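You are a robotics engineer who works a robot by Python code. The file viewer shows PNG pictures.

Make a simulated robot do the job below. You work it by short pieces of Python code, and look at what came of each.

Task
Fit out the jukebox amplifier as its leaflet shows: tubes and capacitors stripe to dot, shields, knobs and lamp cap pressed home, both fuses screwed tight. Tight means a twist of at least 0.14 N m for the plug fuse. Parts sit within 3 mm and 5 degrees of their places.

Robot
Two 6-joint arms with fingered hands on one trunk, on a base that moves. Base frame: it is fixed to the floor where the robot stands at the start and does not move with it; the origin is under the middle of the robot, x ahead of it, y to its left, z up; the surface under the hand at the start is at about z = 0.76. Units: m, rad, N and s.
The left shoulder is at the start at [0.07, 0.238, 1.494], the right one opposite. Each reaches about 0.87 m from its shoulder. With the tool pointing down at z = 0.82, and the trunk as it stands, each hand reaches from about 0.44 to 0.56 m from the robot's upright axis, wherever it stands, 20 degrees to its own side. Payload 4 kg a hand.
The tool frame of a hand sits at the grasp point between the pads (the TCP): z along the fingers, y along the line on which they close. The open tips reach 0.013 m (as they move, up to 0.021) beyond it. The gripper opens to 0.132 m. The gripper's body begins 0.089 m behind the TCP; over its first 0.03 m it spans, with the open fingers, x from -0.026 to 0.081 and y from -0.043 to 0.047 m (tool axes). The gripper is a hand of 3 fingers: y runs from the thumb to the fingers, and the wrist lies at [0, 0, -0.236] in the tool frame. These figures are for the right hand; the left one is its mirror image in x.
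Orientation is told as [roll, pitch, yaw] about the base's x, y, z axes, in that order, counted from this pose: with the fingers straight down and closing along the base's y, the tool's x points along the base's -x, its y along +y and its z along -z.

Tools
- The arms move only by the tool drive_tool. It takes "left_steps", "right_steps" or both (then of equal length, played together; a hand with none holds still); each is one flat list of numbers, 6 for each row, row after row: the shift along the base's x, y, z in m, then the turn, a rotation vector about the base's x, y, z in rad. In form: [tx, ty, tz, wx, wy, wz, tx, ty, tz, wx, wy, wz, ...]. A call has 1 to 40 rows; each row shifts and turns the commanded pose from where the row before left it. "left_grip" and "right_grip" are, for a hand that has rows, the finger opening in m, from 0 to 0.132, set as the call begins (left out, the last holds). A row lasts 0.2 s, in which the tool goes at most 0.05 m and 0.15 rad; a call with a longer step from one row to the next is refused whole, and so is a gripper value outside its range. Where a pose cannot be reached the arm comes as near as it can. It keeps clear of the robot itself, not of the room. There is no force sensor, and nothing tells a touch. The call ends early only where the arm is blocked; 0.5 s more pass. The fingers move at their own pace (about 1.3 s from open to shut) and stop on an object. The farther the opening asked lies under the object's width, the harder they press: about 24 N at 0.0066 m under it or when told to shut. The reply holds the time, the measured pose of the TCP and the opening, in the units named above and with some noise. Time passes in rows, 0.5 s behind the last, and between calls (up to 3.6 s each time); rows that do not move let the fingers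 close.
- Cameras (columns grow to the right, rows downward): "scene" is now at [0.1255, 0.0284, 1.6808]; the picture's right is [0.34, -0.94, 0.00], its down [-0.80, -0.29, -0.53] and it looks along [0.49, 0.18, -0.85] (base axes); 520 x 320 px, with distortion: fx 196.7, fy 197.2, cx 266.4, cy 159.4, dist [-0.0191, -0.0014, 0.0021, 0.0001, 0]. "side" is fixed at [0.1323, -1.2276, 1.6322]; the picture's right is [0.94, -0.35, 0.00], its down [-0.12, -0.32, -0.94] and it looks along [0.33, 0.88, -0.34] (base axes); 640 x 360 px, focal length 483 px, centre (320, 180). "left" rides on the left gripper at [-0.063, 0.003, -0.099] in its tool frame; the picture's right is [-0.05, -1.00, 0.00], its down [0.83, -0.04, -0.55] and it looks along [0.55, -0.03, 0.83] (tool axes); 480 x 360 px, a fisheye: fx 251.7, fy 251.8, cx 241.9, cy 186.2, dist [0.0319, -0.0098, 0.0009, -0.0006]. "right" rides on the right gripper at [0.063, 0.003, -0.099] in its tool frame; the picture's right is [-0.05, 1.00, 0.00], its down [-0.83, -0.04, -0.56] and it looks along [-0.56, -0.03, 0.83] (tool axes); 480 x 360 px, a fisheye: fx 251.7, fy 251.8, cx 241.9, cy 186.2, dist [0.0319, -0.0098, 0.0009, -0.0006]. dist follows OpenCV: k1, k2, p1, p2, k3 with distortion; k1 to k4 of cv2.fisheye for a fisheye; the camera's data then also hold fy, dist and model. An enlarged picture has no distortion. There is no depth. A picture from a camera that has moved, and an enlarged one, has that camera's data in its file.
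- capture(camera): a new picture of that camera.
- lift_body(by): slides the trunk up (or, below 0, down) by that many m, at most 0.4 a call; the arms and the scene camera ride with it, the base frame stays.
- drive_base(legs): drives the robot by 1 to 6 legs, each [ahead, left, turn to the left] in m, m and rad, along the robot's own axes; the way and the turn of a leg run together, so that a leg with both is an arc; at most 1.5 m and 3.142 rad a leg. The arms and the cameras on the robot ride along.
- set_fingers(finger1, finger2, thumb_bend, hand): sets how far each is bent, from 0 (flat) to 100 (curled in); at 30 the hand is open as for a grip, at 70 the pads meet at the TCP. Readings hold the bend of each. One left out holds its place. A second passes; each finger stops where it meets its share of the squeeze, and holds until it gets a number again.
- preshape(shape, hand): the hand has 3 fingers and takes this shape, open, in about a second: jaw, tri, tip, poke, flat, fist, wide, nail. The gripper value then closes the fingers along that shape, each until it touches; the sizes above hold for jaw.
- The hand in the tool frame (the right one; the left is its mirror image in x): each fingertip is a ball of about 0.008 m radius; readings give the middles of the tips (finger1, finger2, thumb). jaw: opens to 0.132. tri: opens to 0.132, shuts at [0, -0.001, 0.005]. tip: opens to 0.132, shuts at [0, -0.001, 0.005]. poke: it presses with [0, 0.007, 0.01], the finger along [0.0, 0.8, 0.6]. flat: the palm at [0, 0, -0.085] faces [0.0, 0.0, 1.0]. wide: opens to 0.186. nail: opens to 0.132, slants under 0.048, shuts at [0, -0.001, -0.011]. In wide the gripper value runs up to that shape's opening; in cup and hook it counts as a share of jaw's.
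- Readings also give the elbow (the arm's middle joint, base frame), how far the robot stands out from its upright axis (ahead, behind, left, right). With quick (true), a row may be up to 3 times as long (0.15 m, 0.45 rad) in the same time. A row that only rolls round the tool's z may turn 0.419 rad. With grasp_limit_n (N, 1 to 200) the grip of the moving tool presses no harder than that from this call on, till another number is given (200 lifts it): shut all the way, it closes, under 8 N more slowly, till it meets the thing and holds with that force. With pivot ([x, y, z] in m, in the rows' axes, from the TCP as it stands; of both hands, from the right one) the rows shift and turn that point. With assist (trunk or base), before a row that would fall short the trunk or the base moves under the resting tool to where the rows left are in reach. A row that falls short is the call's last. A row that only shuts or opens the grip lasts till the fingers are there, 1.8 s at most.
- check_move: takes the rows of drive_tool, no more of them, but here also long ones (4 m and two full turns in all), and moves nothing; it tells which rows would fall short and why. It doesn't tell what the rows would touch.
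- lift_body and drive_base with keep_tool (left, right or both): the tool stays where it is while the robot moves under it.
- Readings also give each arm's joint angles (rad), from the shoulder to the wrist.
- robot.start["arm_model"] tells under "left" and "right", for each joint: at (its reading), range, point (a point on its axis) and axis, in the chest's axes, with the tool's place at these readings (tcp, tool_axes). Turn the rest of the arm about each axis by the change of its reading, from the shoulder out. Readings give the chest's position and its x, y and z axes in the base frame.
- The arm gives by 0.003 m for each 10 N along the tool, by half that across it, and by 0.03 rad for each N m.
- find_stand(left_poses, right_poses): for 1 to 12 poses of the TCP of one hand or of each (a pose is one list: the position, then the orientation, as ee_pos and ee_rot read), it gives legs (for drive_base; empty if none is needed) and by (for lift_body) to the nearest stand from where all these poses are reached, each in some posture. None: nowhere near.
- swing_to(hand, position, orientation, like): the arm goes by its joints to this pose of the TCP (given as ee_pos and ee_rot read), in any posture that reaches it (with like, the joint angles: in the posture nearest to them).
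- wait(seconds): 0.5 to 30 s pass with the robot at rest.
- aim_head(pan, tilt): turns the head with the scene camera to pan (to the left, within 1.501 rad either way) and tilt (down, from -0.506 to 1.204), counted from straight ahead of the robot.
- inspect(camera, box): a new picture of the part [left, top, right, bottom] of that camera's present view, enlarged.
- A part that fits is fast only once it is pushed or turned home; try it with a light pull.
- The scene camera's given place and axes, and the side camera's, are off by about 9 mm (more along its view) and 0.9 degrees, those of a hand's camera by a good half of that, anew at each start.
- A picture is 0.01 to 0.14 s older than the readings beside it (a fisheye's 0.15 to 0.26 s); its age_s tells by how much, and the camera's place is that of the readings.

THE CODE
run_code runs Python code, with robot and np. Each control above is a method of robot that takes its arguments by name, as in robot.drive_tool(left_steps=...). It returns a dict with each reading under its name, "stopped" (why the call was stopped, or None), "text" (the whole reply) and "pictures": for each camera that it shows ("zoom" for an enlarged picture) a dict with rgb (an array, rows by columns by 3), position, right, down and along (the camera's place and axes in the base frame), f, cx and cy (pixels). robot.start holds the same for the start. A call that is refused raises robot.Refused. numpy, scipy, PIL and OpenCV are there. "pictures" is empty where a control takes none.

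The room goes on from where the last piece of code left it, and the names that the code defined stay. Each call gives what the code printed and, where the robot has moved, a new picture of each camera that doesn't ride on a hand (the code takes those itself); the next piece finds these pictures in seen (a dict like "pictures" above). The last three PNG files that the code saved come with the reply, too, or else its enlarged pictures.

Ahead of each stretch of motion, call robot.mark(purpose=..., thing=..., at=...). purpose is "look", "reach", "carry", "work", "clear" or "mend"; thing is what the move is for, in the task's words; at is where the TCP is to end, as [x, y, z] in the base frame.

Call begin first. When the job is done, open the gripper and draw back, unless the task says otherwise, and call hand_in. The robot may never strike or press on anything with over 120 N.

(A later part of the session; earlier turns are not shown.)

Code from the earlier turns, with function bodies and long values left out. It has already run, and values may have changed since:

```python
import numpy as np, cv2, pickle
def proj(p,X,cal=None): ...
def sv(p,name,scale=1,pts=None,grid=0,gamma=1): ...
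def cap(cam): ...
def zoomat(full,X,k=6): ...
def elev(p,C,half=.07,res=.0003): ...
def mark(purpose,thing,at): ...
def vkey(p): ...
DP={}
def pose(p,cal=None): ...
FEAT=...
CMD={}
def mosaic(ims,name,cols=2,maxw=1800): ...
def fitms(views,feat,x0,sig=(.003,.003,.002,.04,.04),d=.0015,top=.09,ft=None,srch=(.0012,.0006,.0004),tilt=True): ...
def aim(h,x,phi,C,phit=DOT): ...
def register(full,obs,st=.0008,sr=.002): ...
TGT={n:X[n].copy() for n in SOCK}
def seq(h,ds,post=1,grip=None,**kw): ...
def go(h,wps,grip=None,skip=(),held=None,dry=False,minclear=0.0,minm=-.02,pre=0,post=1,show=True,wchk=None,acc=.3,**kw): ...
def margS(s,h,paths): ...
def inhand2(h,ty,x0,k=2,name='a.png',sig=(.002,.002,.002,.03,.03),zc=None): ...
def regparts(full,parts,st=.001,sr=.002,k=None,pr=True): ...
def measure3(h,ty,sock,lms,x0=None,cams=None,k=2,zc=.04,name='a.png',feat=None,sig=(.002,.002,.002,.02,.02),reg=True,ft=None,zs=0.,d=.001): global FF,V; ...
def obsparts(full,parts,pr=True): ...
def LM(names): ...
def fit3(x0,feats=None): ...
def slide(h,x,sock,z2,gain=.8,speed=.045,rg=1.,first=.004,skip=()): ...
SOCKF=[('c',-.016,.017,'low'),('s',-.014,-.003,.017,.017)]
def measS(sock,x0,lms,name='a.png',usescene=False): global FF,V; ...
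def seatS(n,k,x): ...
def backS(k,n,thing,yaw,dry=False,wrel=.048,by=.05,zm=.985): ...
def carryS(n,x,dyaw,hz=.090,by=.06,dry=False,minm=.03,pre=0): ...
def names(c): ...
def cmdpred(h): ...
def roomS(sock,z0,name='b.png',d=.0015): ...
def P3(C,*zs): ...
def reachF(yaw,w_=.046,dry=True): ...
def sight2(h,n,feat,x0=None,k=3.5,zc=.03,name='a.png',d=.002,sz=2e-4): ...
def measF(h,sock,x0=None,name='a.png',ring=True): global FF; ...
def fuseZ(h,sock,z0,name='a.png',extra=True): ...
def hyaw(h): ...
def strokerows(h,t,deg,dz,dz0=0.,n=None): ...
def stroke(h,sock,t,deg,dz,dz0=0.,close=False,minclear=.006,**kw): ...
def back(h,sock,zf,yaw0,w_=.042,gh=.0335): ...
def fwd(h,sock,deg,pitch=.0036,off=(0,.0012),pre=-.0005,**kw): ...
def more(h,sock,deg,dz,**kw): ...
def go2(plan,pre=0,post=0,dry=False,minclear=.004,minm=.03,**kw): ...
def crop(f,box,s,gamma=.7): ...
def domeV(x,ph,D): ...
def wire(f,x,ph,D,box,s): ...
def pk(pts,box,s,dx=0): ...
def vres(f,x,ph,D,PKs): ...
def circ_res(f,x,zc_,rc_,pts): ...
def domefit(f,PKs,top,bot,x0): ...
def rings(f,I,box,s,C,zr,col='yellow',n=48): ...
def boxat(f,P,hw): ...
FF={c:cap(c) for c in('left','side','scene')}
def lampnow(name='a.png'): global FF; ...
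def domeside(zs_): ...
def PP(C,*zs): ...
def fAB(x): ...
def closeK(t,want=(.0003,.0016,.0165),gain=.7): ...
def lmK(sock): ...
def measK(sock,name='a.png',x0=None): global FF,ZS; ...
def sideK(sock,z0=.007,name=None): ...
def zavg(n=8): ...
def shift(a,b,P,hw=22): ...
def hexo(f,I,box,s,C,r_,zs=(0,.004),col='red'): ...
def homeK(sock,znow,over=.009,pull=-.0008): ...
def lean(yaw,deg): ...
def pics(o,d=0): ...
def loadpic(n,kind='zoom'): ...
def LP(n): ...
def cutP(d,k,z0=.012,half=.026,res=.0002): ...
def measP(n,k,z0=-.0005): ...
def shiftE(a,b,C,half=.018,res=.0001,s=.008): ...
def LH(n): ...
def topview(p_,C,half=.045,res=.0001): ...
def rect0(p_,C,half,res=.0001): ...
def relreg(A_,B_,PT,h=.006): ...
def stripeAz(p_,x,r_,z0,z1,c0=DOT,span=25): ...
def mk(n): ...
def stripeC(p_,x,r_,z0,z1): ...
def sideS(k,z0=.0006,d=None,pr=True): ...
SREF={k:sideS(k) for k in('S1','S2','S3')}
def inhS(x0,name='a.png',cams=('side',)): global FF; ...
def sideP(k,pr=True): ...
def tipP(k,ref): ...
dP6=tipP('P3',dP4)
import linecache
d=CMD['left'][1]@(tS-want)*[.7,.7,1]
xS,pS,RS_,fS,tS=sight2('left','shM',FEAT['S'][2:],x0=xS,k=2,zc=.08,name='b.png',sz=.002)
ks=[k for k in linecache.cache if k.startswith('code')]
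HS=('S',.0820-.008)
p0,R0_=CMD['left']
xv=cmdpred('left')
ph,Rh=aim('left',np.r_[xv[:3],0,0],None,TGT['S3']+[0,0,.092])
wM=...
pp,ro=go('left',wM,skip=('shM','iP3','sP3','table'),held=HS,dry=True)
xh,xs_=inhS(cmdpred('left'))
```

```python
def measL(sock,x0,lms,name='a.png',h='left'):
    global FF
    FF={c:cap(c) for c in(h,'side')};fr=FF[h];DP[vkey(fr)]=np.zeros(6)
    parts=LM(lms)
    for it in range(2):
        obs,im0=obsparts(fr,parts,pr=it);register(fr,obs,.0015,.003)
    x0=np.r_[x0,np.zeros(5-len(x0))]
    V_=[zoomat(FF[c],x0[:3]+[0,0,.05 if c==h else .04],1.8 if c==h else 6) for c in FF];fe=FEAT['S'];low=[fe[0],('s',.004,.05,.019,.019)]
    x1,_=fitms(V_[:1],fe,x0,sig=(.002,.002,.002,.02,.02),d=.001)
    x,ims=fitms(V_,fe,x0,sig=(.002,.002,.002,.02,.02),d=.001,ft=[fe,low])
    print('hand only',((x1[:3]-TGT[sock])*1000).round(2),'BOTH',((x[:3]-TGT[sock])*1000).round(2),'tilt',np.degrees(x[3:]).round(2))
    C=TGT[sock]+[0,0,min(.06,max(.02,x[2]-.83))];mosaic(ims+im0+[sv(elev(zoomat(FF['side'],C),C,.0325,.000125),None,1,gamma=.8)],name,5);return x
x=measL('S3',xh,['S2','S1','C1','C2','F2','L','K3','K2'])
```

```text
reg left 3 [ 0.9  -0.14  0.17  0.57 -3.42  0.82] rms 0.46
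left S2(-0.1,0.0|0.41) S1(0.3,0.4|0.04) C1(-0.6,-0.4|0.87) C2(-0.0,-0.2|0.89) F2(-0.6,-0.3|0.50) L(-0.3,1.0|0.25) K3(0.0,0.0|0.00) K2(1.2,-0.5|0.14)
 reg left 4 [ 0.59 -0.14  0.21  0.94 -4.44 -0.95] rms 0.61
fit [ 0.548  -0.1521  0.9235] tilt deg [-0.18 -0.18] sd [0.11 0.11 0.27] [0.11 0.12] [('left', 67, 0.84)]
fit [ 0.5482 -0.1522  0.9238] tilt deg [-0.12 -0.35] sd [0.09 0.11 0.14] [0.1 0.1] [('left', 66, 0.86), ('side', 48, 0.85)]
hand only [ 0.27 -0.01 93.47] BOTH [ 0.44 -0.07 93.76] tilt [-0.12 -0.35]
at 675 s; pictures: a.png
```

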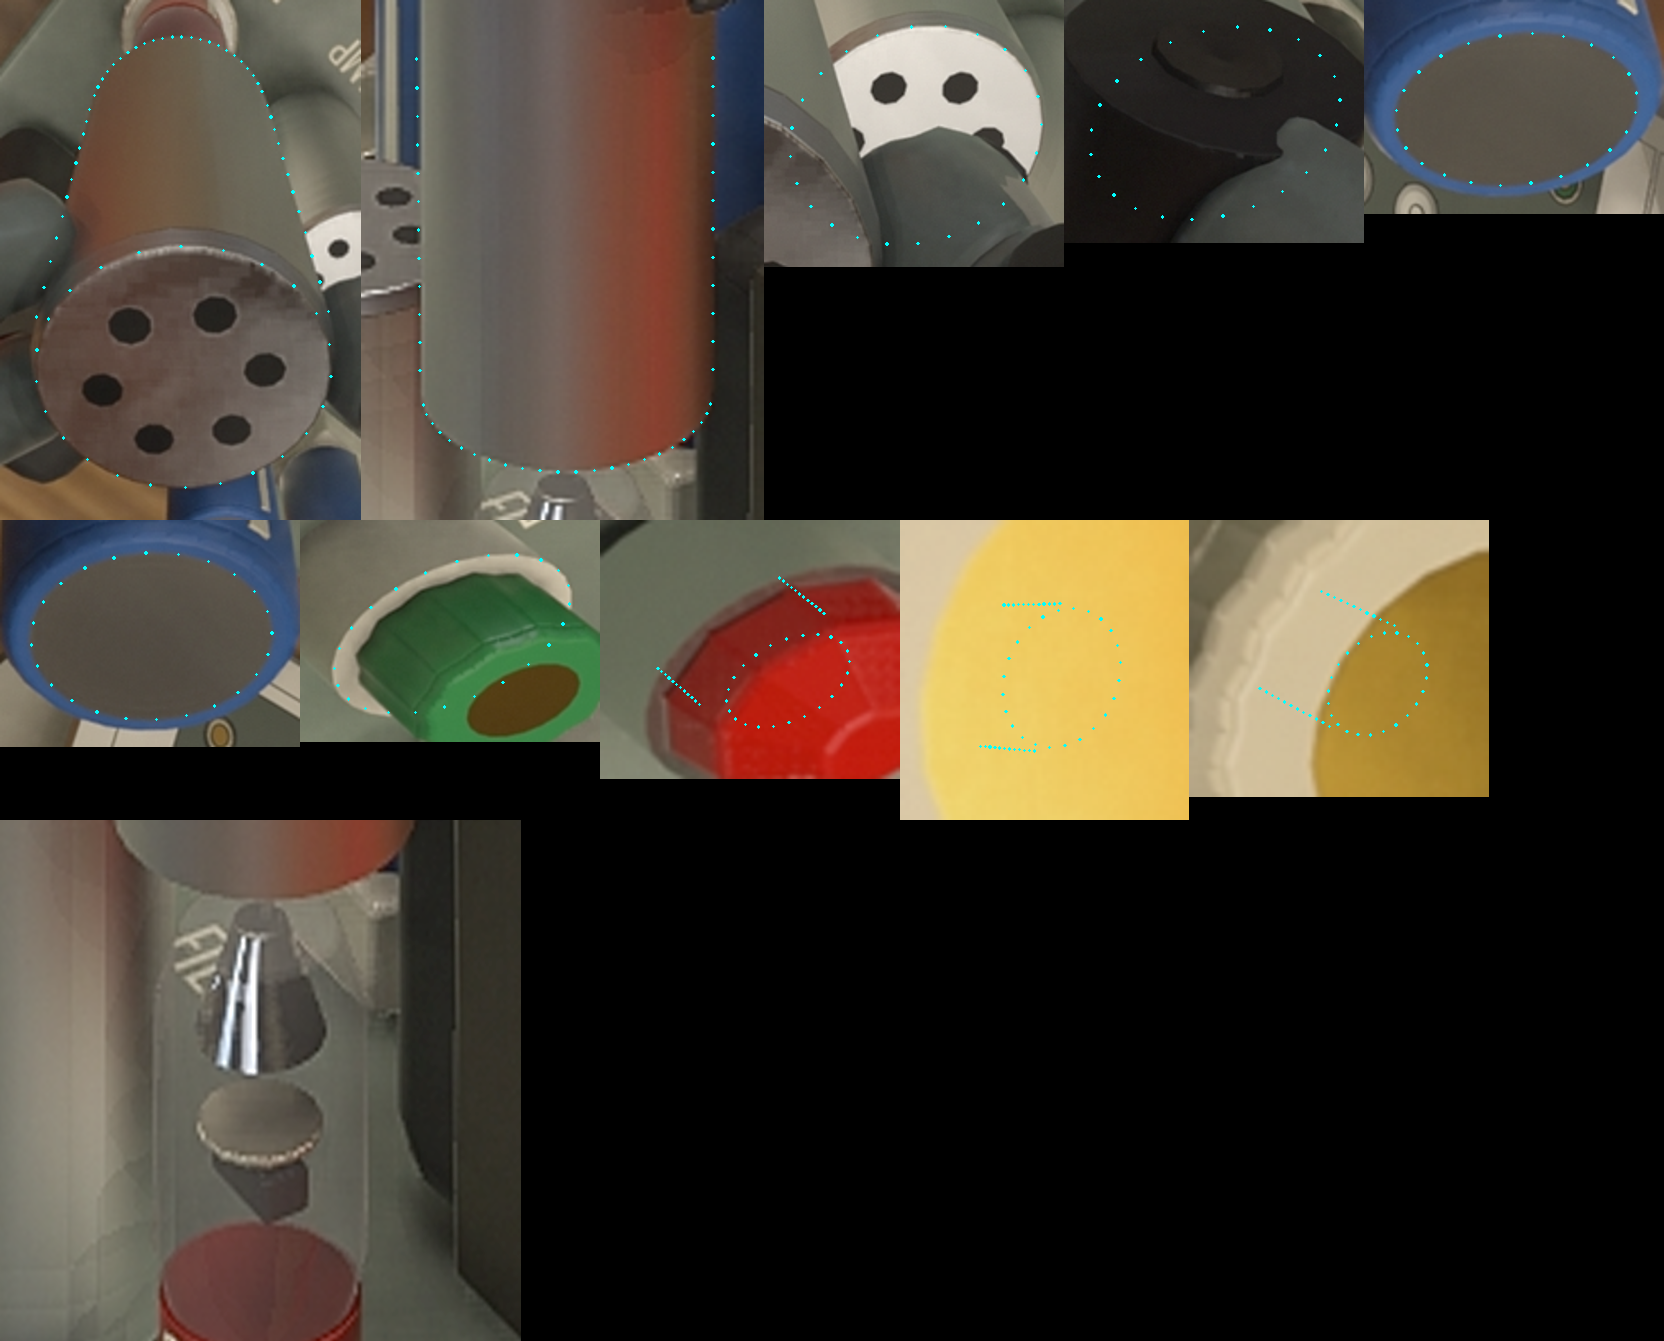

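```python
slide('left',np.r_[x[:3],0,0],'S3',.0215,gain=.7,first=.003)
x=measL('S3',np.r_[TGT['S3']+[0,0,.0215],0,0],['S2','C1','C2','F2'])
```

```text
t 677.2 left [ 0.5477 -0.1509  0.9317] [   0.06   -0.17 -129.6 ] w 0.0334 q [-0.68  0.65  0.    2.06  0.52 -1.31  1.04] stand [ 0.1603  0.0188 -1.424   1.492 ]
   tips [[-0.0118, 0.0218, 0.0053], [0.0123, 0.0225, 0.0047], [0.0008, -0.0238, 0.0024]] [62.0, 61.0, 60.0]
   moved mm [  0.3  -0.1 -73.3] err [ 0.3  0.4 -0.1] rot [-0.17  0.07  0.4 ]
 reg left 1 [ 0.67  0.31  0.23  0.52 -0.33 -1.02] rms 0.10
left S2(-0.9,0.4|0.35) C1(-1.3,-0.8|0.40) C2(-1.1,-1.5|0.66) F2(-0.1,0.1|0.55)
 reg left 2 [ 0.84  0.43  0.98 -0.6  -2.43  0.11] rms 0.18
fit [ 0.5479 -0.1506  0.8511] tilt deg [-0.11  0.  ] sd [0.11 0.11 0.24] [0.12 0.11] [('left', 65, 0.91)]
fit [ 0.5478 -0.1501  0.8498] tilt deg [ 1.11 -0.2 ] sd [0.1  0.15 0.17] [0.1 0.1] [('left', 59, 0.78), ('side', 48, 0.81)]
hand only [ 0.13  1.51 21.09] BOTH [ 0.03  1.96 19.79] tilt [ 1.11 -0.2 ]
at 677 s; pictures: scene, side, a.png
```

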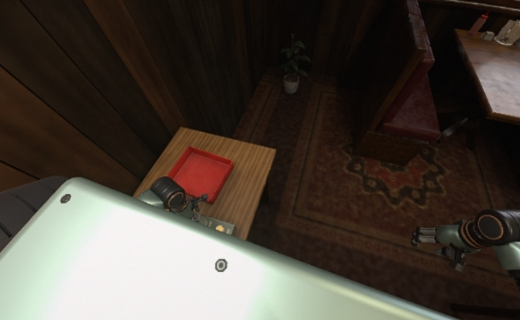

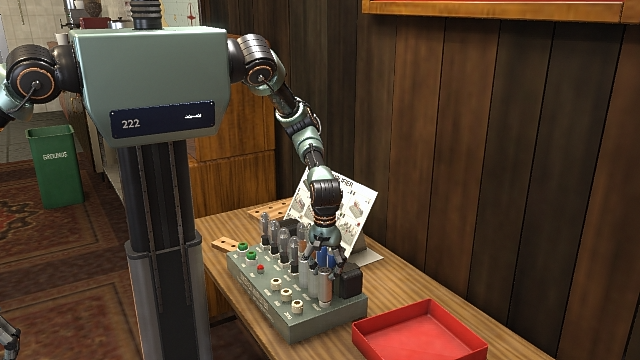

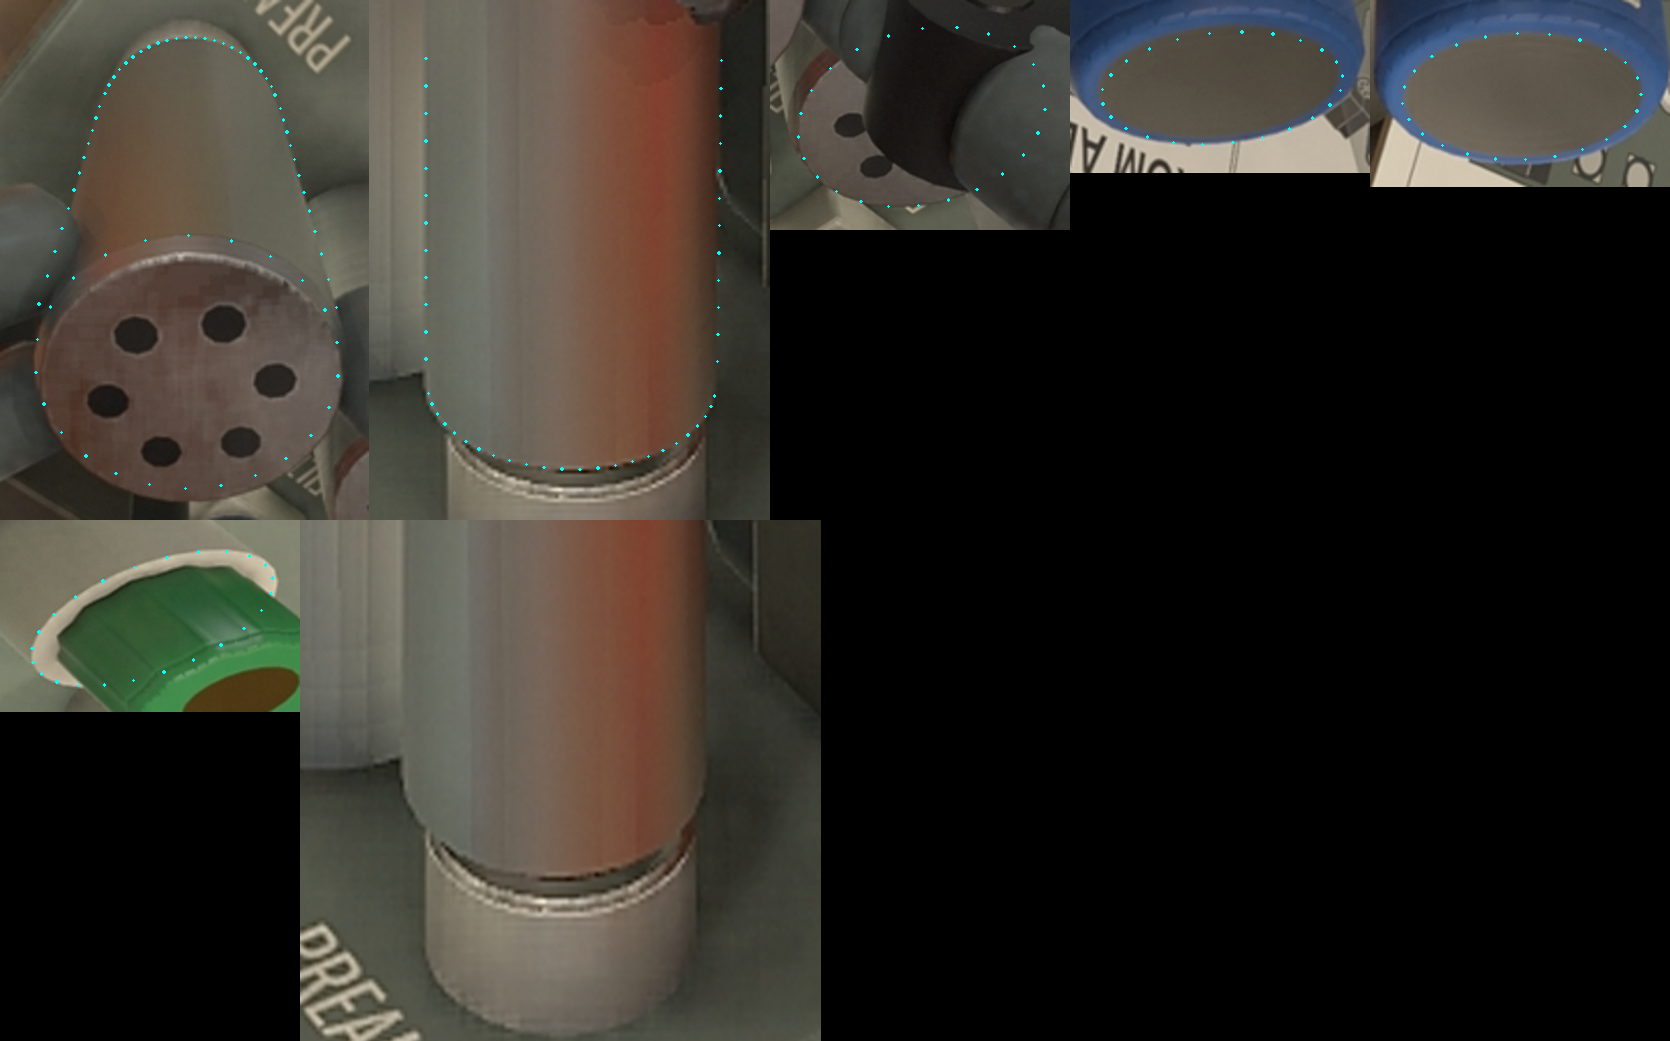

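```python
def measL(sock,x0,lms,name='a.png',h='left',own=True):
    global FF
    FF={c:cap(c) for c in(h,'side')};fr=FF[h];DP[vkey(fr)]=np.zeros(6)
    parts=LM(lms)+([('own',SOCKF[:1],TGT['P'+sock[1]],-.016)] if own else [])
    for it in range(2):
        obs,im0=obsparts(fr,parts,pr=it);register(fr,obs,.0015,.003)
    x0=np.r_[x0,np.zeros(5-len(x0))]
    V_=[zoomat(FF[c],x0[:3]+[0,0,.05 if c==h else .04],1.8 if c==h else 6) for c in FF];fe=FEAT['S'];low=[fe[0],('s',.004,.05,.019,.019)]
    x1,_=fitms(V_[:1],fe,x0,sig=(.002,.002,.002,.02,.02),d=.001)
    x,ims=fitms(V_,fe,x1,sig=(.002,.002,.002,.004,.004),d=.0007,ft=[fe,low])
    print('hand only',((x1[:3]-TGT[sock])*1000).round(2),'BOTH',((x[:3]-TGT[sock])*1000).round(2),'tilt',np.degrees(x[3:]).round(2))
    C=TGT[sock]+[0,0,min(.06,max(.02,x[2]-.83))];mosaic(ims+im0[-1:]+[sv(zoomat(fr,TGT[sock]+[0,0,.01],6),None,1,gamma=.8),sv(elev(zoomat(FF['side'],C),C,.0325,.000125),None,1,gamma=.8)],name,3);return x
print(SOCKF)
x=measL('S3',np.r_[TGT['S3']+[0,0,.0205],0,0],['C2','F2'])
```

```text
[('c', -0.016, 0.017, 'low'), ('s', -0.014, -0.003, 0.017, 0.017)]
 reg left 2 [ 1.01 -0.82  0.64  0.59 -0.16 -1.62] rms 0.15
left C2(-0.4,-2.0|0.84) F2(-0.0,-0.5|0.54) own(-0.1,-0.0|0.84)
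 reg left 3 [ 0.07 -0.6   1.59 -0.93 -4.12 -1.75] rms 0.67
fit [ 0.5475 -0.1517  0.8518] tilt deg [-0.  -0.1] sd [0.11 0.11 0.25] [0.12 0.1 ] [('left', 65, 0.89)]
fit [ 0.5474 -0.1515  0.8504] tilt deg [-0.19  0.12] sd [0.1  0.15 0.17] [0.09 0.09] [('left', 61, 0.69), ('side', 48, 0.81)]
hand only [-0.29  0.36 21.8 ] BOTH [-0.4   0.61 20.43] tilt [-0.19  0.12]
at 677 s; pictures: a.png
```

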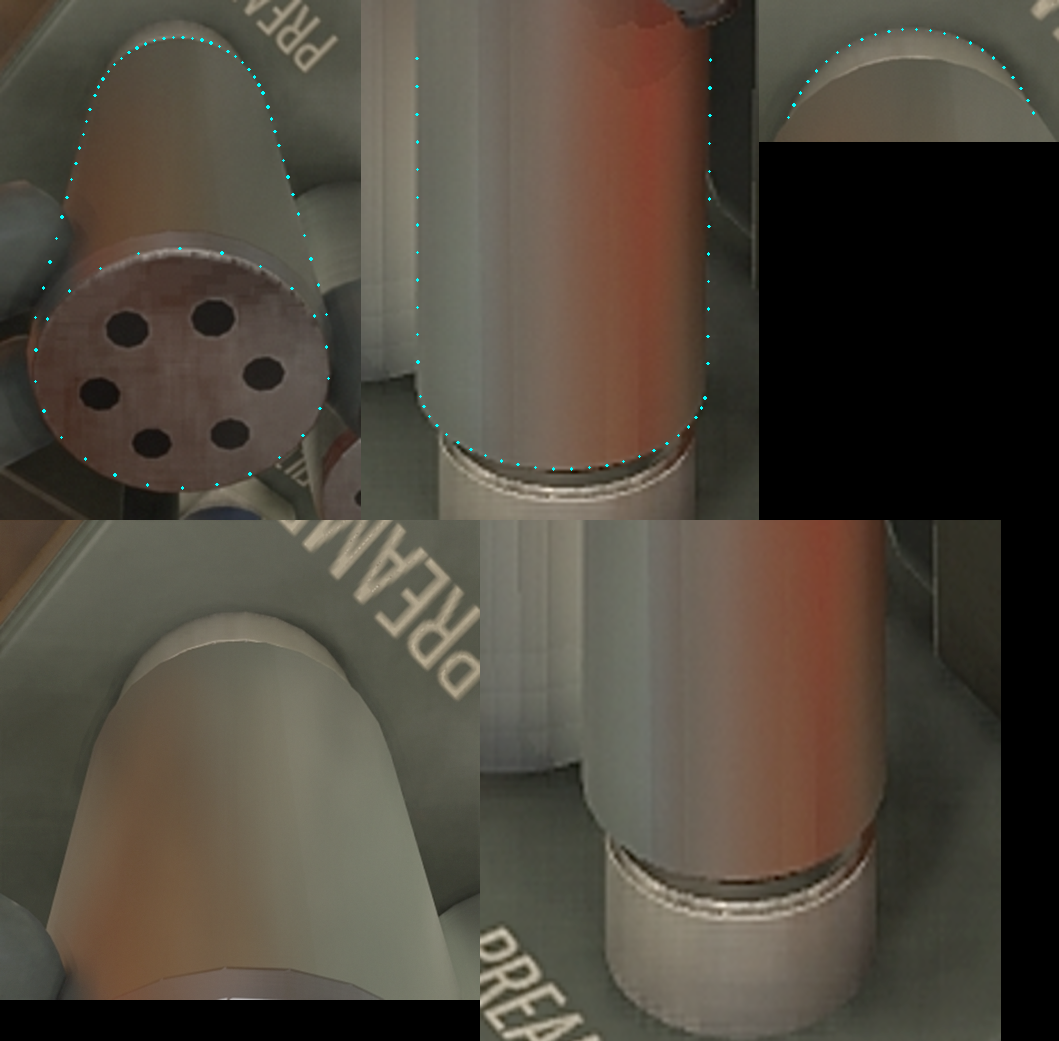

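```python
seq('left',[((.0005,-.0005,-.002),1),((0,0,-.007),2)])
x=measL('S3',np.r_[TGT['S3']+[0,0,.0115],0,0],['C2','F2'])
```

```text
t 678.1 left [ 0.5468 -0.1513  0.9227] [  -0.06   -0.11 -129.6 ] w 0.0334 q [-0.66  0.62  0.    2.03  0.5  -1.3   1.  ] stand [ 0.1603  0.0188 -1.424   1.492 ]
   tips [[-0.0118, 0.0218, 0.0053], [0.0123, 0.0225, 0.0047], [0.0008, -0.0238, 0.0024]] [62.0, 61.0, 60.0]
   moved mm [-0.9 -0.4 -9. ] err [-1.1  0.5 -0.1] rot [-0.05  0.12  0.4 ]
 reg left 2 [ 0.58  0.21  0.7   0.87 -0.23  0.09] rms 0.05
left C2(-1.0,-0.9|0.40) F2(0.2,-0.1|0.55) own(-0.1,-0.1|0.72)
 reg left 2 [ 0.64  0.24  0.79  0.82 -0.35  0.71] rms 0.08
fit [ 0.5476 -0.1528  0.8416] tilt deg [-0.65  0.81] sd [0.16 0.16 0.26] [0.13 0.13] [('left', 66, 0.8)]
fit [ 0.5476 -0.1528  0.8416] tilt deg [-0.68  0.76] sd [0.1  0.15 0.15] [0.1  0.09] [('left', 69, 0.7), ('side', 46, 0.91)]
hand only [-0.18 -0.69 11.56] BOTH [-0.13 -0.71 11.58] tilt [-0.68  0.76]
at 678 s; pictures: scene, side, a.png
```

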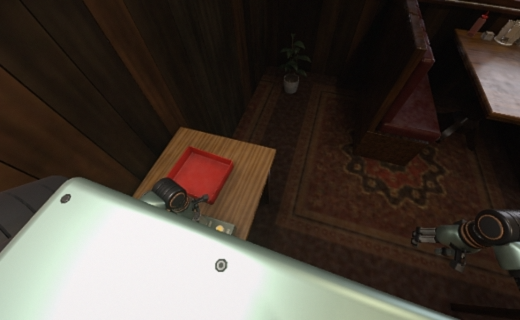

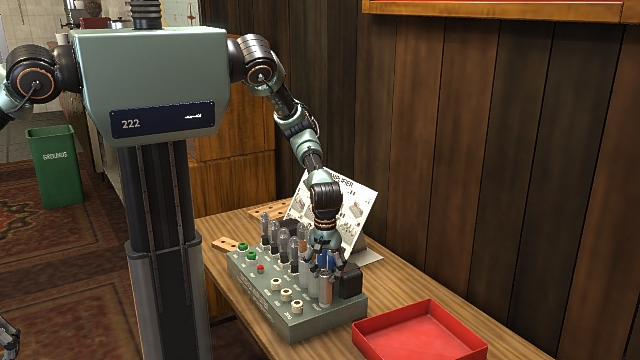

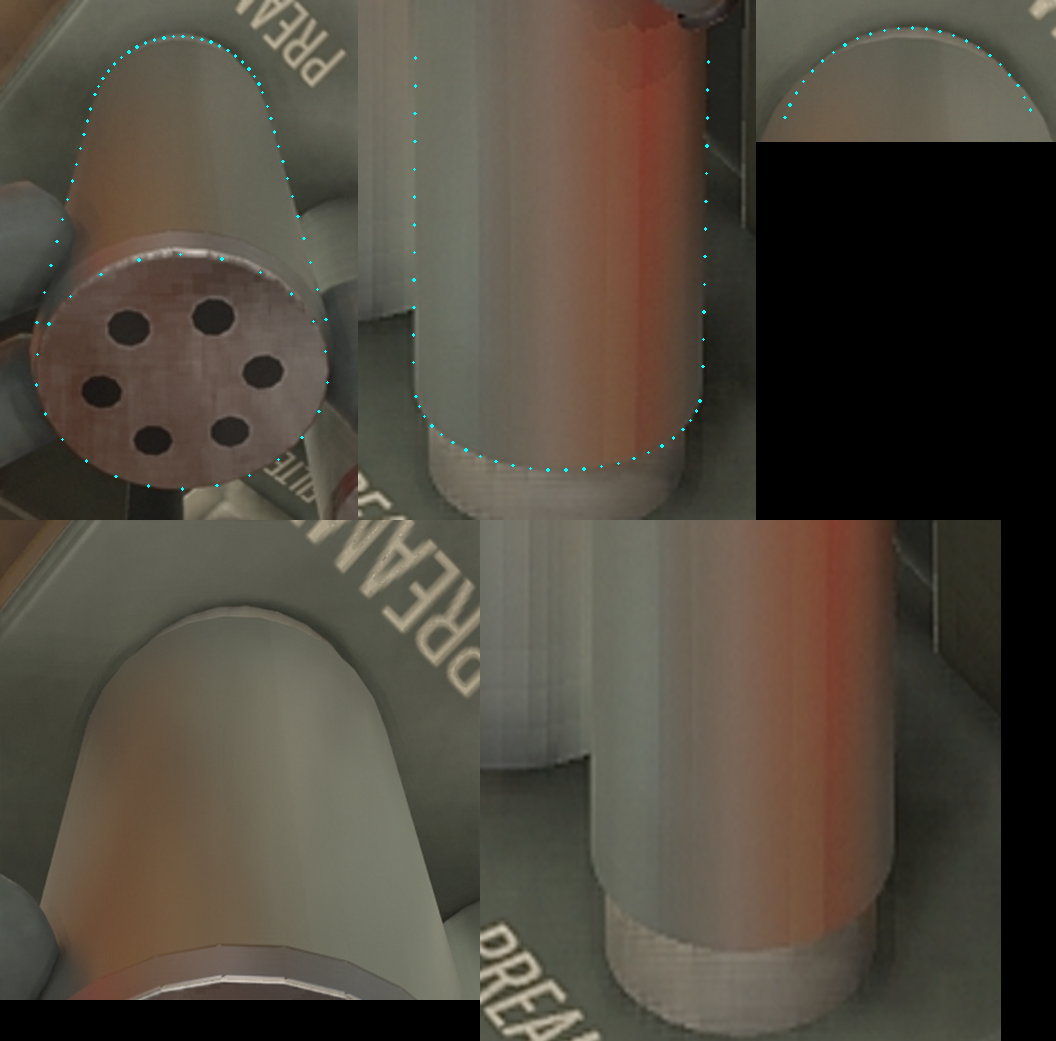

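```python
mark('work','shield',CMD['left'][0]-[0,0,.011])
seq('left',[((0,0,-.0203),6),((0,0,0),2)])
_=sideS('S3')
seq('left',[((0,0,.0075),3)])
xt,xb,z_=sideS('S3')
sv(elev(z_,TGT['S3']+[0,0,.045],.055,.0002),'a.png',1,gamma=.8);
```

```text
t 680.0 left [ 0.5476 -0.1524  0.9095] [   0.23   -0.17 -129.66] w 0.0333 q [-0.64  0.58  0.    1.98  0.48 -1.28  0.96] stand [ 0.1603  0.0189 -1.424   1.4926]
   tips [[-0.0117, 0.0222, 0.0033], [0.0122, 0.0231, 0.004], [0.0008, -0.0238, 0.0024]] [62.0, 62.0, 60.0]
   moved mm [  0.8  -1.1 -13.2] err [-0.3 -0.6  7. ] rot [-0.28 -0.07  0.34]
S3 top [ 0.58 -0.38] 19.1 foot [ 0.45 -0.48] 36.9
t 681.0 left [ 0.5477 -0.1521  0.9125] [  -0.06   -0.17 -129.6 ] w 0.0326 q [-0.65  0.59  0.    1.99  0.48 -1.28  0.97] stand [ 0.1602  0.0188 -1.426   1.4928]
   tips [[-0.011, 0.0225, 0.0051], [0.0124, 0.0221, 0.0053], [0.0008, -0.0238, 0.0024]] [62.0, 62.0, 60.0]
   moved mm [0.1 0.3 3. ] err [-0.2 -0.3  2.5] rot [-0.1   0.15  0.4 ]
S3 top [0.4  0.19] 19.3 foot [0.26 0.22] 39.4
at 681 s; pictures: scene, side, a.png
```

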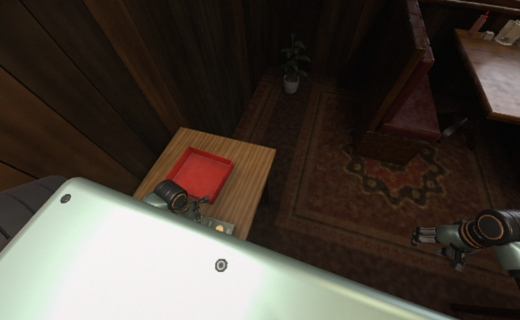

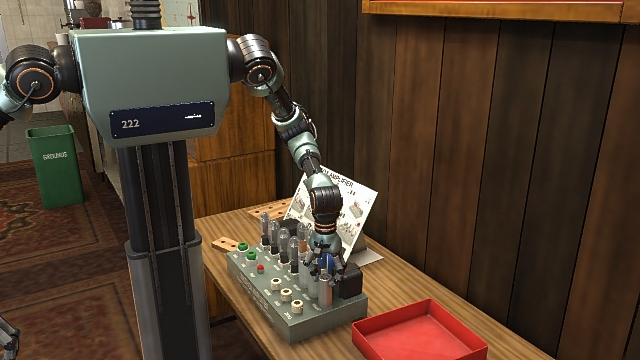

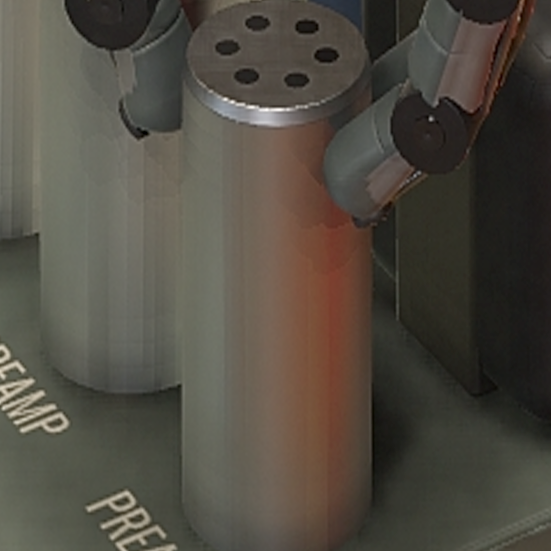

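```python
for k in('S1','S2','S3'): sideS(k)
for k in('K1','K2','K3'): sideK(k)
print(SREF if not hasattr(SREF,'keys') else SREF.keys())
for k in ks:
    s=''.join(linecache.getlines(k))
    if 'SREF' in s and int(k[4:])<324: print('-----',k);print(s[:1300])
```

```text
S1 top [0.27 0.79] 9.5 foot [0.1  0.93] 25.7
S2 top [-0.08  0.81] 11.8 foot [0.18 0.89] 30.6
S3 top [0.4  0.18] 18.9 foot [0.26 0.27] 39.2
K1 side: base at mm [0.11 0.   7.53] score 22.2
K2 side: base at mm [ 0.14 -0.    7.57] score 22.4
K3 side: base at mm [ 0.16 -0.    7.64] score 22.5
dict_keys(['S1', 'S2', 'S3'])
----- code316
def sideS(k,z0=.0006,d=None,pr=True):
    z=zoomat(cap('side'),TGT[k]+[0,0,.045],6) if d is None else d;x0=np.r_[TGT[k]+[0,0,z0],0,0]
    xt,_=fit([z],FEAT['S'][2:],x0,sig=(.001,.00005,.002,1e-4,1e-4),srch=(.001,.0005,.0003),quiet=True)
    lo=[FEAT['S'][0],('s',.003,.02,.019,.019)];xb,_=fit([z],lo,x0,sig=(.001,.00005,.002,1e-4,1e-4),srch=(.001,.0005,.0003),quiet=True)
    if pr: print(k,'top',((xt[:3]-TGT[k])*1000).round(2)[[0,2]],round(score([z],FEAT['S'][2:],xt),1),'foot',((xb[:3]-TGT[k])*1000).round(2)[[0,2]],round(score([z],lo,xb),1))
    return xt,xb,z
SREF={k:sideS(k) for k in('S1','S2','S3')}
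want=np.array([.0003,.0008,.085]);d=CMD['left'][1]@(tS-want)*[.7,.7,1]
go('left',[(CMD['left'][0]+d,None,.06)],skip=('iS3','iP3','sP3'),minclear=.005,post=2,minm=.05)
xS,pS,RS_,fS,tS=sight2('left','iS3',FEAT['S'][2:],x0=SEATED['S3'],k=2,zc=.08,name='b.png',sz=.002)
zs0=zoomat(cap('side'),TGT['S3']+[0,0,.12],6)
at 681 s; pictures: 2904_zoom.png, 2906_zoom.png, 2908_zoom.png
```

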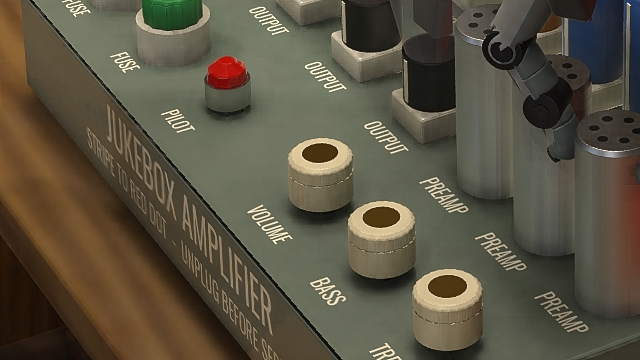

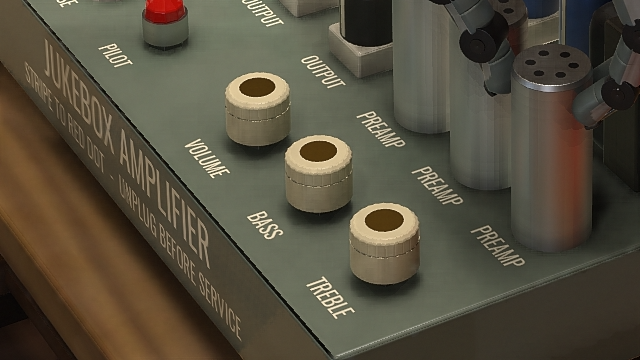

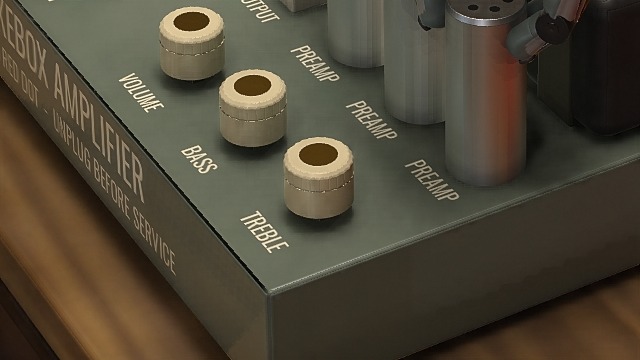

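```python
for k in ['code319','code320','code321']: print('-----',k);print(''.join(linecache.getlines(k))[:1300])
for n in ['dP0','dP1','dP2','dP3','dP4','dP5','dP6']:
    if n in globals():
        d=globals()[n];print(n,'tip',shiftE(dP6,d,TGT['P3']+[0,0,.060],half=.007,s=.004),'plate',shiftE(dP6,d,TGT['P3']+[0,0,.036],half=.006,s=.003))
```

```text
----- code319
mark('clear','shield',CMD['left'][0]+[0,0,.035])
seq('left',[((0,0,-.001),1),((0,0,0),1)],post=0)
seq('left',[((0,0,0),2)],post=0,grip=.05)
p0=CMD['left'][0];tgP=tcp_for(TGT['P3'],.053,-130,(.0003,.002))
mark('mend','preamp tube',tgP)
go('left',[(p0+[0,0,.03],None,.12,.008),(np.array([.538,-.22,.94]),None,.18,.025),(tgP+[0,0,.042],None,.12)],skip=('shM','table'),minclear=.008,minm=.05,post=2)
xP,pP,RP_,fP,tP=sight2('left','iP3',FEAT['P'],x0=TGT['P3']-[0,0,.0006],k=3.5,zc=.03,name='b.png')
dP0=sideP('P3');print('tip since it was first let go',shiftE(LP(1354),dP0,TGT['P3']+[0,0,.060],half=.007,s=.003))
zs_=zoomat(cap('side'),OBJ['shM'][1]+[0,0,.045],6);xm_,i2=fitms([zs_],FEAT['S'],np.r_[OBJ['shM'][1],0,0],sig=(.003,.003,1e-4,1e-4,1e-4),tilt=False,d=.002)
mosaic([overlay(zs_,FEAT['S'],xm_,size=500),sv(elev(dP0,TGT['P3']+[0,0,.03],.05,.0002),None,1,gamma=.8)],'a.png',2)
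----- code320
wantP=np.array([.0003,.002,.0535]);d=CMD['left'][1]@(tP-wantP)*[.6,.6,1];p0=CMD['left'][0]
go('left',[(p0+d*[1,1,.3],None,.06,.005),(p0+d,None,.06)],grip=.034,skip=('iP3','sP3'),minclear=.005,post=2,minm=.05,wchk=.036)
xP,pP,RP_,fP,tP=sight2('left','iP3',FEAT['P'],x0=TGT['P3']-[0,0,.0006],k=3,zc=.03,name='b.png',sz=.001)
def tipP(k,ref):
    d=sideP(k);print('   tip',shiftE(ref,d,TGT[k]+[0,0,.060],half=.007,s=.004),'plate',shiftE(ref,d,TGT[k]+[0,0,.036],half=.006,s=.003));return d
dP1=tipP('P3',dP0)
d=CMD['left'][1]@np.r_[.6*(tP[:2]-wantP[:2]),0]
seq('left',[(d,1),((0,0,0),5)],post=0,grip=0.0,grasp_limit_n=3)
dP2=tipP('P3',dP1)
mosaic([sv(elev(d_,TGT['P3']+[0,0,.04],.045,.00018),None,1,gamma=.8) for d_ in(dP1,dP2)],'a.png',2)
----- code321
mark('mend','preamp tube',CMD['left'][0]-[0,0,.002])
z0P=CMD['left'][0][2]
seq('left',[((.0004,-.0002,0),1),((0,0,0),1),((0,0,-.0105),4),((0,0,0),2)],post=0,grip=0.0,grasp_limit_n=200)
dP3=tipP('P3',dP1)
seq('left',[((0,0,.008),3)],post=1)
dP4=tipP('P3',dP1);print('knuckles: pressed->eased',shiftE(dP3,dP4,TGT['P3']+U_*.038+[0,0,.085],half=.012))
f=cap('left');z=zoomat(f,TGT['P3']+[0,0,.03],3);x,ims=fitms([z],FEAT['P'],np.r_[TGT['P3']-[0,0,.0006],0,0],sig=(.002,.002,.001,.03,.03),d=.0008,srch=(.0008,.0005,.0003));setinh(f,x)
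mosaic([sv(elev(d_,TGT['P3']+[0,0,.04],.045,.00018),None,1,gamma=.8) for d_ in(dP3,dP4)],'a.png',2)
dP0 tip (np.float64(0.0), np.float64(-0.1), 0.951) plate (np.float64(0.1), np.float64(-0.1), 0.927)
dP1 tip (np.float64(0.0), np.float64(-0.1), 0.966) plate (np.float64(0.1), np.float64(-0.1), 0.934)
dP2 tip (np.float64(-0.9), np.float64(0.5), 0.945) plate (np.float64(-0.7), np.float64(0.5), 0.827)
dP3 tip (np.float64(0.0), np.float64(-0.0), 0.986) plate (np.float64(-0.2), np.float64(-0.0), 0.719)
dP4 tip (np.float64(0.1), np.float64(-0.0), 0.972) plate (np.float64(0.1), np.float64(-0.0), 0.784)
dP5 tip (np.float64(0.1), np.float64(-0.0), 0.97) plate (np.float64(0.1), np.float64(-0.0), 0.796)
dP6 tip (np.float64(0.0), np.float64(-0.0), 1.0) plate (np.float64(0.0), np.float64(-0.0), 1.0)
at 681 s; pictures: none, as the robot has not moved
```

```python
import glob,os
import json
js=sorted(glob.glob('pics/*_zoom.json'),key=lambda s:int(os.path.basename(s).split('_')[0]))
print(len(js),json.load(open(js[-1])).keys())
cand=[]
for j in js:
    d=json.load(open(j));n=int(os.path.basename(j).split('_')[0])
    if n<1300: continue
    pos=np.array(d['position'])
    if np.linalg.norm(pos-[.1323,-1.2276,1.6322])>.03: continue
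    al=np.array(d['along'])
    for k in('S1','S2','S3'):
        for zc in(.045,.041):
            w_=TGT[k]+[0,0,zc]-pos;e=np.linalg.norm(np.cross(al,w_))
            if e<.05: cand.append((n,k,round(e*1000),d.get('time',d.get('t'))));break
print(len(cand));print([c for c in cand if c[2]<16])
```

```text
1678 dict_keys(['position', 'right', 'down', 'along', 'f', 'cx', 'cy', 'age_s'])
0
[]
at 681 s; pictures: none, as the robot has not moved
```

```python
print(json.load(open(js[-1])));print(json.load(open('pics/1354_zoom.json')));d=LP(1354);print({k:(v_ if k!='rgb' else v_.shape) for k,v_ in d.items()})
print(pose(d), pose(z_))
```

```text
{'position': [0.1323, -1.2276, 1.6322], 'right': [0.937, -0.3495, 0.0], 'down': [-0.1192, -0.3197, -0.94], 'along': [0.3285, 0.8807, -0.3412], 'f': 2886.4, 'cx': 454.6, 'cy': -579.6, 'age_s': 0.015}
{'position': [0.1323, -1.2276, 1.6322], 'right': [0.937, -0.3495, 0.0], 'down': [-0.1192, -0.3197, -0.94], 'along': [0.3285, 0.8807, -0.3412], 'f': 2886.4, 'cx': 352.9, 'cy': -436.1, 'age_s': 0.024}
{'position': array([ 0.1323, -1.2276,  1.6322]), 'right': array([ 0.937 , -0.3495,  0.    ]), 'down': array([-0.1192, -0.3197, -0.94  ]), 'along': array([ 0.3285,  0.8807, -0.3412]), 'f': 2886.4, 'cx': 352.9, 'cy': -436.1, 'age_s': 0.024, 'rgb': (360, 640, 3), 'cam': 'side'}
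(array([ 0.1336, -1.2264,  1.6336]), array([[ 0.937 , -0.124 ,  0.3267],
       [-0.3494, -0.3273,  0.8779],
       [-0.0019, -0.9367, -0.35  ]])) (array([ 0.1336, -1.2264,  1.6336]), array([[ 0.937 , -0.124 ,  0.3267],
       [-0.3494, -0.3273,  0.8779],
       [-0.0019, -0.9367, -0.35  ]]))
at 681 s; pictures: none, as the robot has not moved
```

```python
cand=[]
for j in js:
    d=json.load(open(j));n=int(os.path.basename(j).split('_')[0])
    if n<1300 or abs(d['position'][1]+1.2276)>.01 or d['f']<2800: continue
    d={k:(np.array(v_) if isinstance(v_,list) else v_) for k,v_ in d.items()};d['cam']='side';d['rgb']=np.zeros((360,640,3),np.uint8)
    for k in('S1','S2','S3'):
        px=proj(d,TGT[k]+[0,0,.045])[0]
        if abs(px[0]-320)<12 and abs(px[1]-180)<25: cand.append((n,k,int(px[1])))
print(len(cand));print(cand)
```

```text
35
[(1320, 'S2', 161), (1331, 'S2', 155), (1337, 'S2', 191), (1339, 'S2', 155), (1345, 'S2', 179), (1354, 'S2', 167), (1549, 'S1', 191), (1567, 'S1', 173), (1585, 'S1', 173), (1603, 'S1', 173), (1703, 'S2', 203), (1741, 'S2', 191), (1761, 'S2', 173), (1854, 'S3', 194), (1874, 'S3', 170), (2728, 'S1', 179), (2730, 'S2', 179), (2732, 'S3', 182), (2742, 'S3', 182), (2747, 'S3', 200), (2755, 'S3', 182), (2764, 'S3', 182), (2773, 'S3', 182), (2776, 'S3', 182), (2780, 'S3', 182), (2783, 'S3', 182), (2789, 'S3', 182), (2791, 'S3', 182), (2799, 'S3', 182), (2886, 'S3', 194), (2892, 'S3', 182), (2895, 'S3', 182), (2898, 'S1', 179), (2900, 'S2', 179), (2902, 'S3', 182)]
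at 681 s; pictures: none, as the robot has not moved
```

```python
for n,k,_ in cand:
    if 1540<n<2750 or n>2885:
        print(n,end=' ');sideS(k,d=LP(n))
# all side zooms between the first S3 press and its release
c2=[]
for j in js:
    n=int(os.path.basename(j).split('_')[0])
    if 1560<n<1900:
        d=json.load(open(j))
        if abs(d['position'][1]+1.2276)<.01: c2.append(n)
print(c2)
```

```text
1549 S1 top [0.27 0.73] 8.9 foot [-0.32  1.4 ] 21.7
1567 S1 top [-0.04  0.31] 14.3 foot [0.08 0.48] 29.6
1585 S1 top [-0.16  0.62] 12.1 foot [0.09 0.83] 30.4
1603 S1 top [-0.19  0.58] 12.0 foot [0.15 0.96] 29.7
1703 S2 top [-1.    0.57] 7.8 foot [-0.03  1.5 ] 18.7
1741 S2 top [0.13 0.  ] 4.0 foot [0.39 1.38] 20.7
1761 S2 top [0.28 0.52] 11.4 foot [0.04 0.95] 33.6
1854 S3 top [0.32 0.33] 7.8 foot [-0.1   0.25] 21.8
1874 S3 top [-0.54  1.17] 7.7 foot [-0.23  1.1 ] 40.8
2728 S1 top [0.33 0.88] 10.6 foot [0.11 0.93] 24.6
2730 S2 top [0.1  0.83] 14.9 foot [0.02 0.95] 33.3
2732 S3 top [0.05 0.91] 19.2 foot [-0.13  1.12] 42.1
2742 S3 top [0.06 0.9 ] 19.0 foot [-0.1   1.16] 41.8
2747 S3 top [-0.19  0.74] 4.0 foot [0.39 1.3 ] 13.6
2886 S3 top [-0.05  0.29] 4.4 foot [0.26 1.37] 30.0
2892 S3 top [ 0.58 -0.38] 19.1 foot [ 0.45 -0.48] 36.9
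2895 S3 top [0.4  0.19] 19.3 foot [0.26 0.22] 39.4
2898 S1 top [0.27 0.79] 9.5 foot [0.1  0.93] 25.7
2900 S2 top [-0.08  0.81] 11.8 foot [0.18 0.89] 30.6
2902 S3 top [0.4  0.18] 18.9 foot [0.26 0.27] 39.2
[1567, 1568, 1585, 1586, 1603, 1604, 1644, 1645, 1646, 1665, 1666, 1684, 1685, 1703, 1704, 1722, 1723, 1741, 1742, 1761, 1762, 1790, 1808, 1809, 1811, 1816, 1834, 1835, 1854, 1855, 1874, 1875, 1880, 1897]
at 681 s; pictures: none, as the robot has not moved
```

```python
seq('left',[((0,0,.0025),1),((-.0003,.0009,.0005),1)],post=1)
xt,xb,z_=sideS('S3')
x=measL('S3',np.r_[TGT['S3']+[0,0,.001],0,0],['C2','F2','S2'],own=False)
```

```text
t 681.7 left [ 0.5479 -0.1516  0.9134] [  -0.06   -0.06 -129.6 ] w 0.0317 q [-0.65  0.59  0.    2.    0.48 -1.29  0.98] stand [ 0.1602  0.0188 -1.424   1.4927]
   tips [[-0.011, 0.0225, 0.0051], [0.0124, 0.0221, 0.0053], [0.0008, -0.0238, 0.0024]] [62.0, 61.0, 60.0]
   moved mm [0.2 0.5 0.9] err [ 0.3 -0.7  0.4] rot [-0.01  0.08  0.4 ]
S3 top [0.1  0.92] 18.8 foot [-0.1   1.11] 42.9
 reg left 3 [ 0.11  0.49 -0.89  1.76 -5.62 -0.06] rms 0.82
left C2(-0.1,-0.5|0.70) F2(-0.9,-0.4|0.57) S2(-0.1,0.5|0.45)
 reg left 3 [ 0.22  0.94 -1.22  2.21 -6.54 -0.76] rms 0.92
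fit [ 0.5483 -0.1519  0.831 ] tilt deg [ 0.07 -0.49] sd [0.13 0.14 0.25] [0.12 0.12] [('left', 69, 0.81)]
fit [ 0.548  -0.1518  0.8308] tilt deg [ 0.12 -0.22] sd [0.11 0.12 0.16] [0.1  0.09] [('left', 65, 0.75), ('side', 44, 0.8)]
hand only [0.56 0.19 0.96] BOTH [0.25 0.28 0.85] tilt [ 0.12 -0.22]
at 682 s; pictures: scene, side, a.png
```

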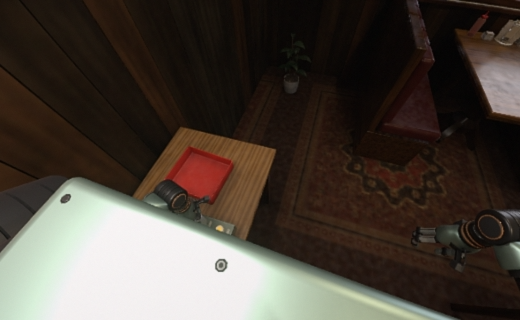

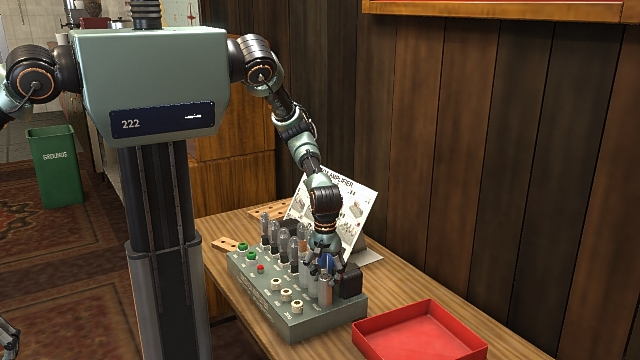

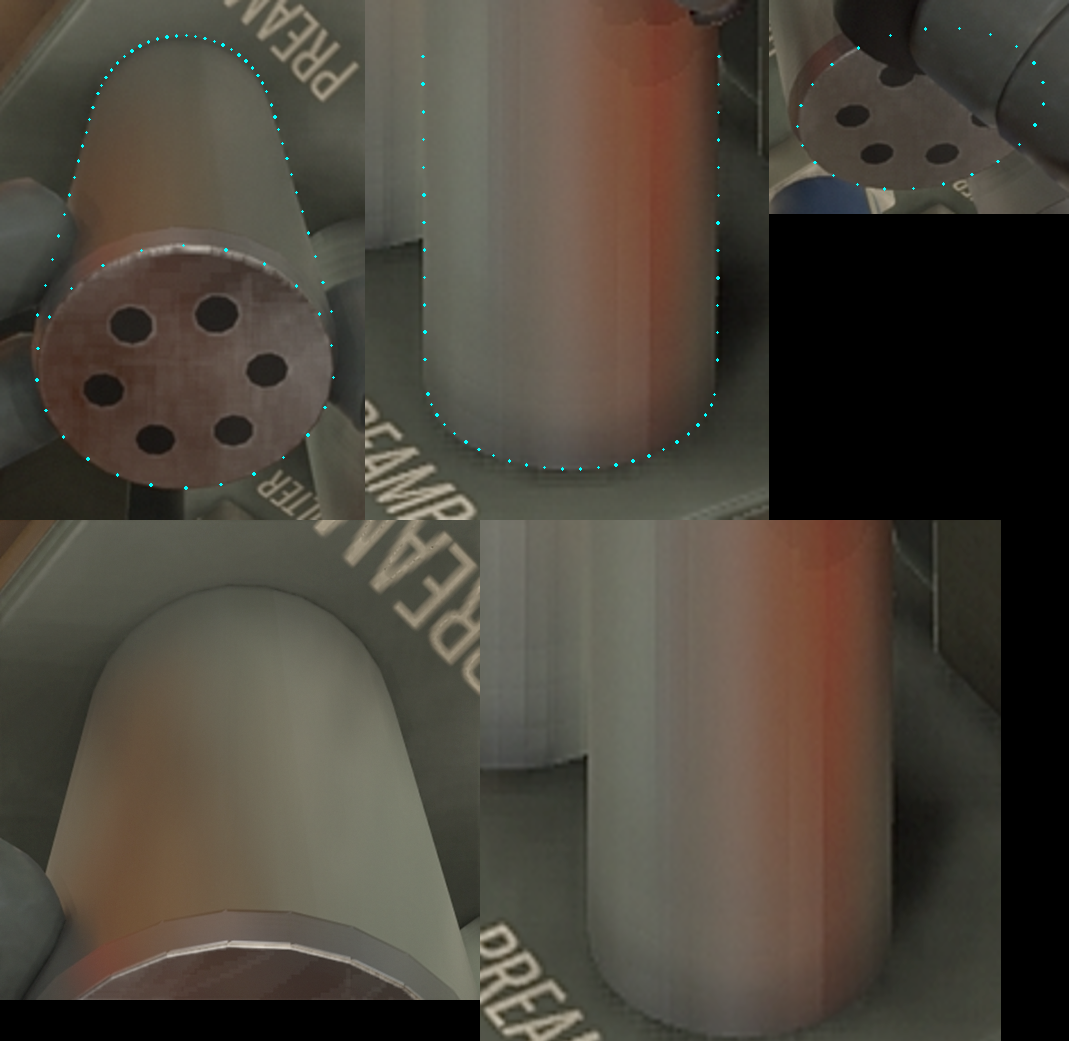

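```python
za=zoomat(cap('side'),TGT['S3']+[0,0,.12],6)
seq('left',[((-.0016,.0004,-.0015),1)],post=2)
xt,xb,z_=sideS('S3')
zb_=zoomat(cap('side'),TGT['S3']+[0,0,.12],6);print('palm',shift(za,zb_,TGT['S3']+[0,0,.165]))
```

```text
t 682.4 left [ 0.5474 -0.1514  0.9134] [   0.06   -0.06 -129.6 ] w 0.0317 q [-0.65  0.59  0.    2.    0.48 -1.29  0.98] stand [ 0.1603  0.0188 -1.424   1.4935]
   tips [[-0.011, 0.0225, 0.0051], [0.012, 0.0236, 0.0054], [0.0001, -0.023, 0.0031]] [61.0, 61.0, 60.0]
   moved mm [-0.5  0.2  0. ] err [ 1.4 -0.9  1.9] rot [-0.08 -0.01  0.4 ]
S3 top [-0.01  0.92] 19.2 foot [-0.09  1.12] 41.8
palm (np.float64(-0.06), np.float64(-0.0), 0.959)
at 682 s; pictures: scene, side, 2926_zoom.png, 2929_zoom.png, 2931_zoom.png
```

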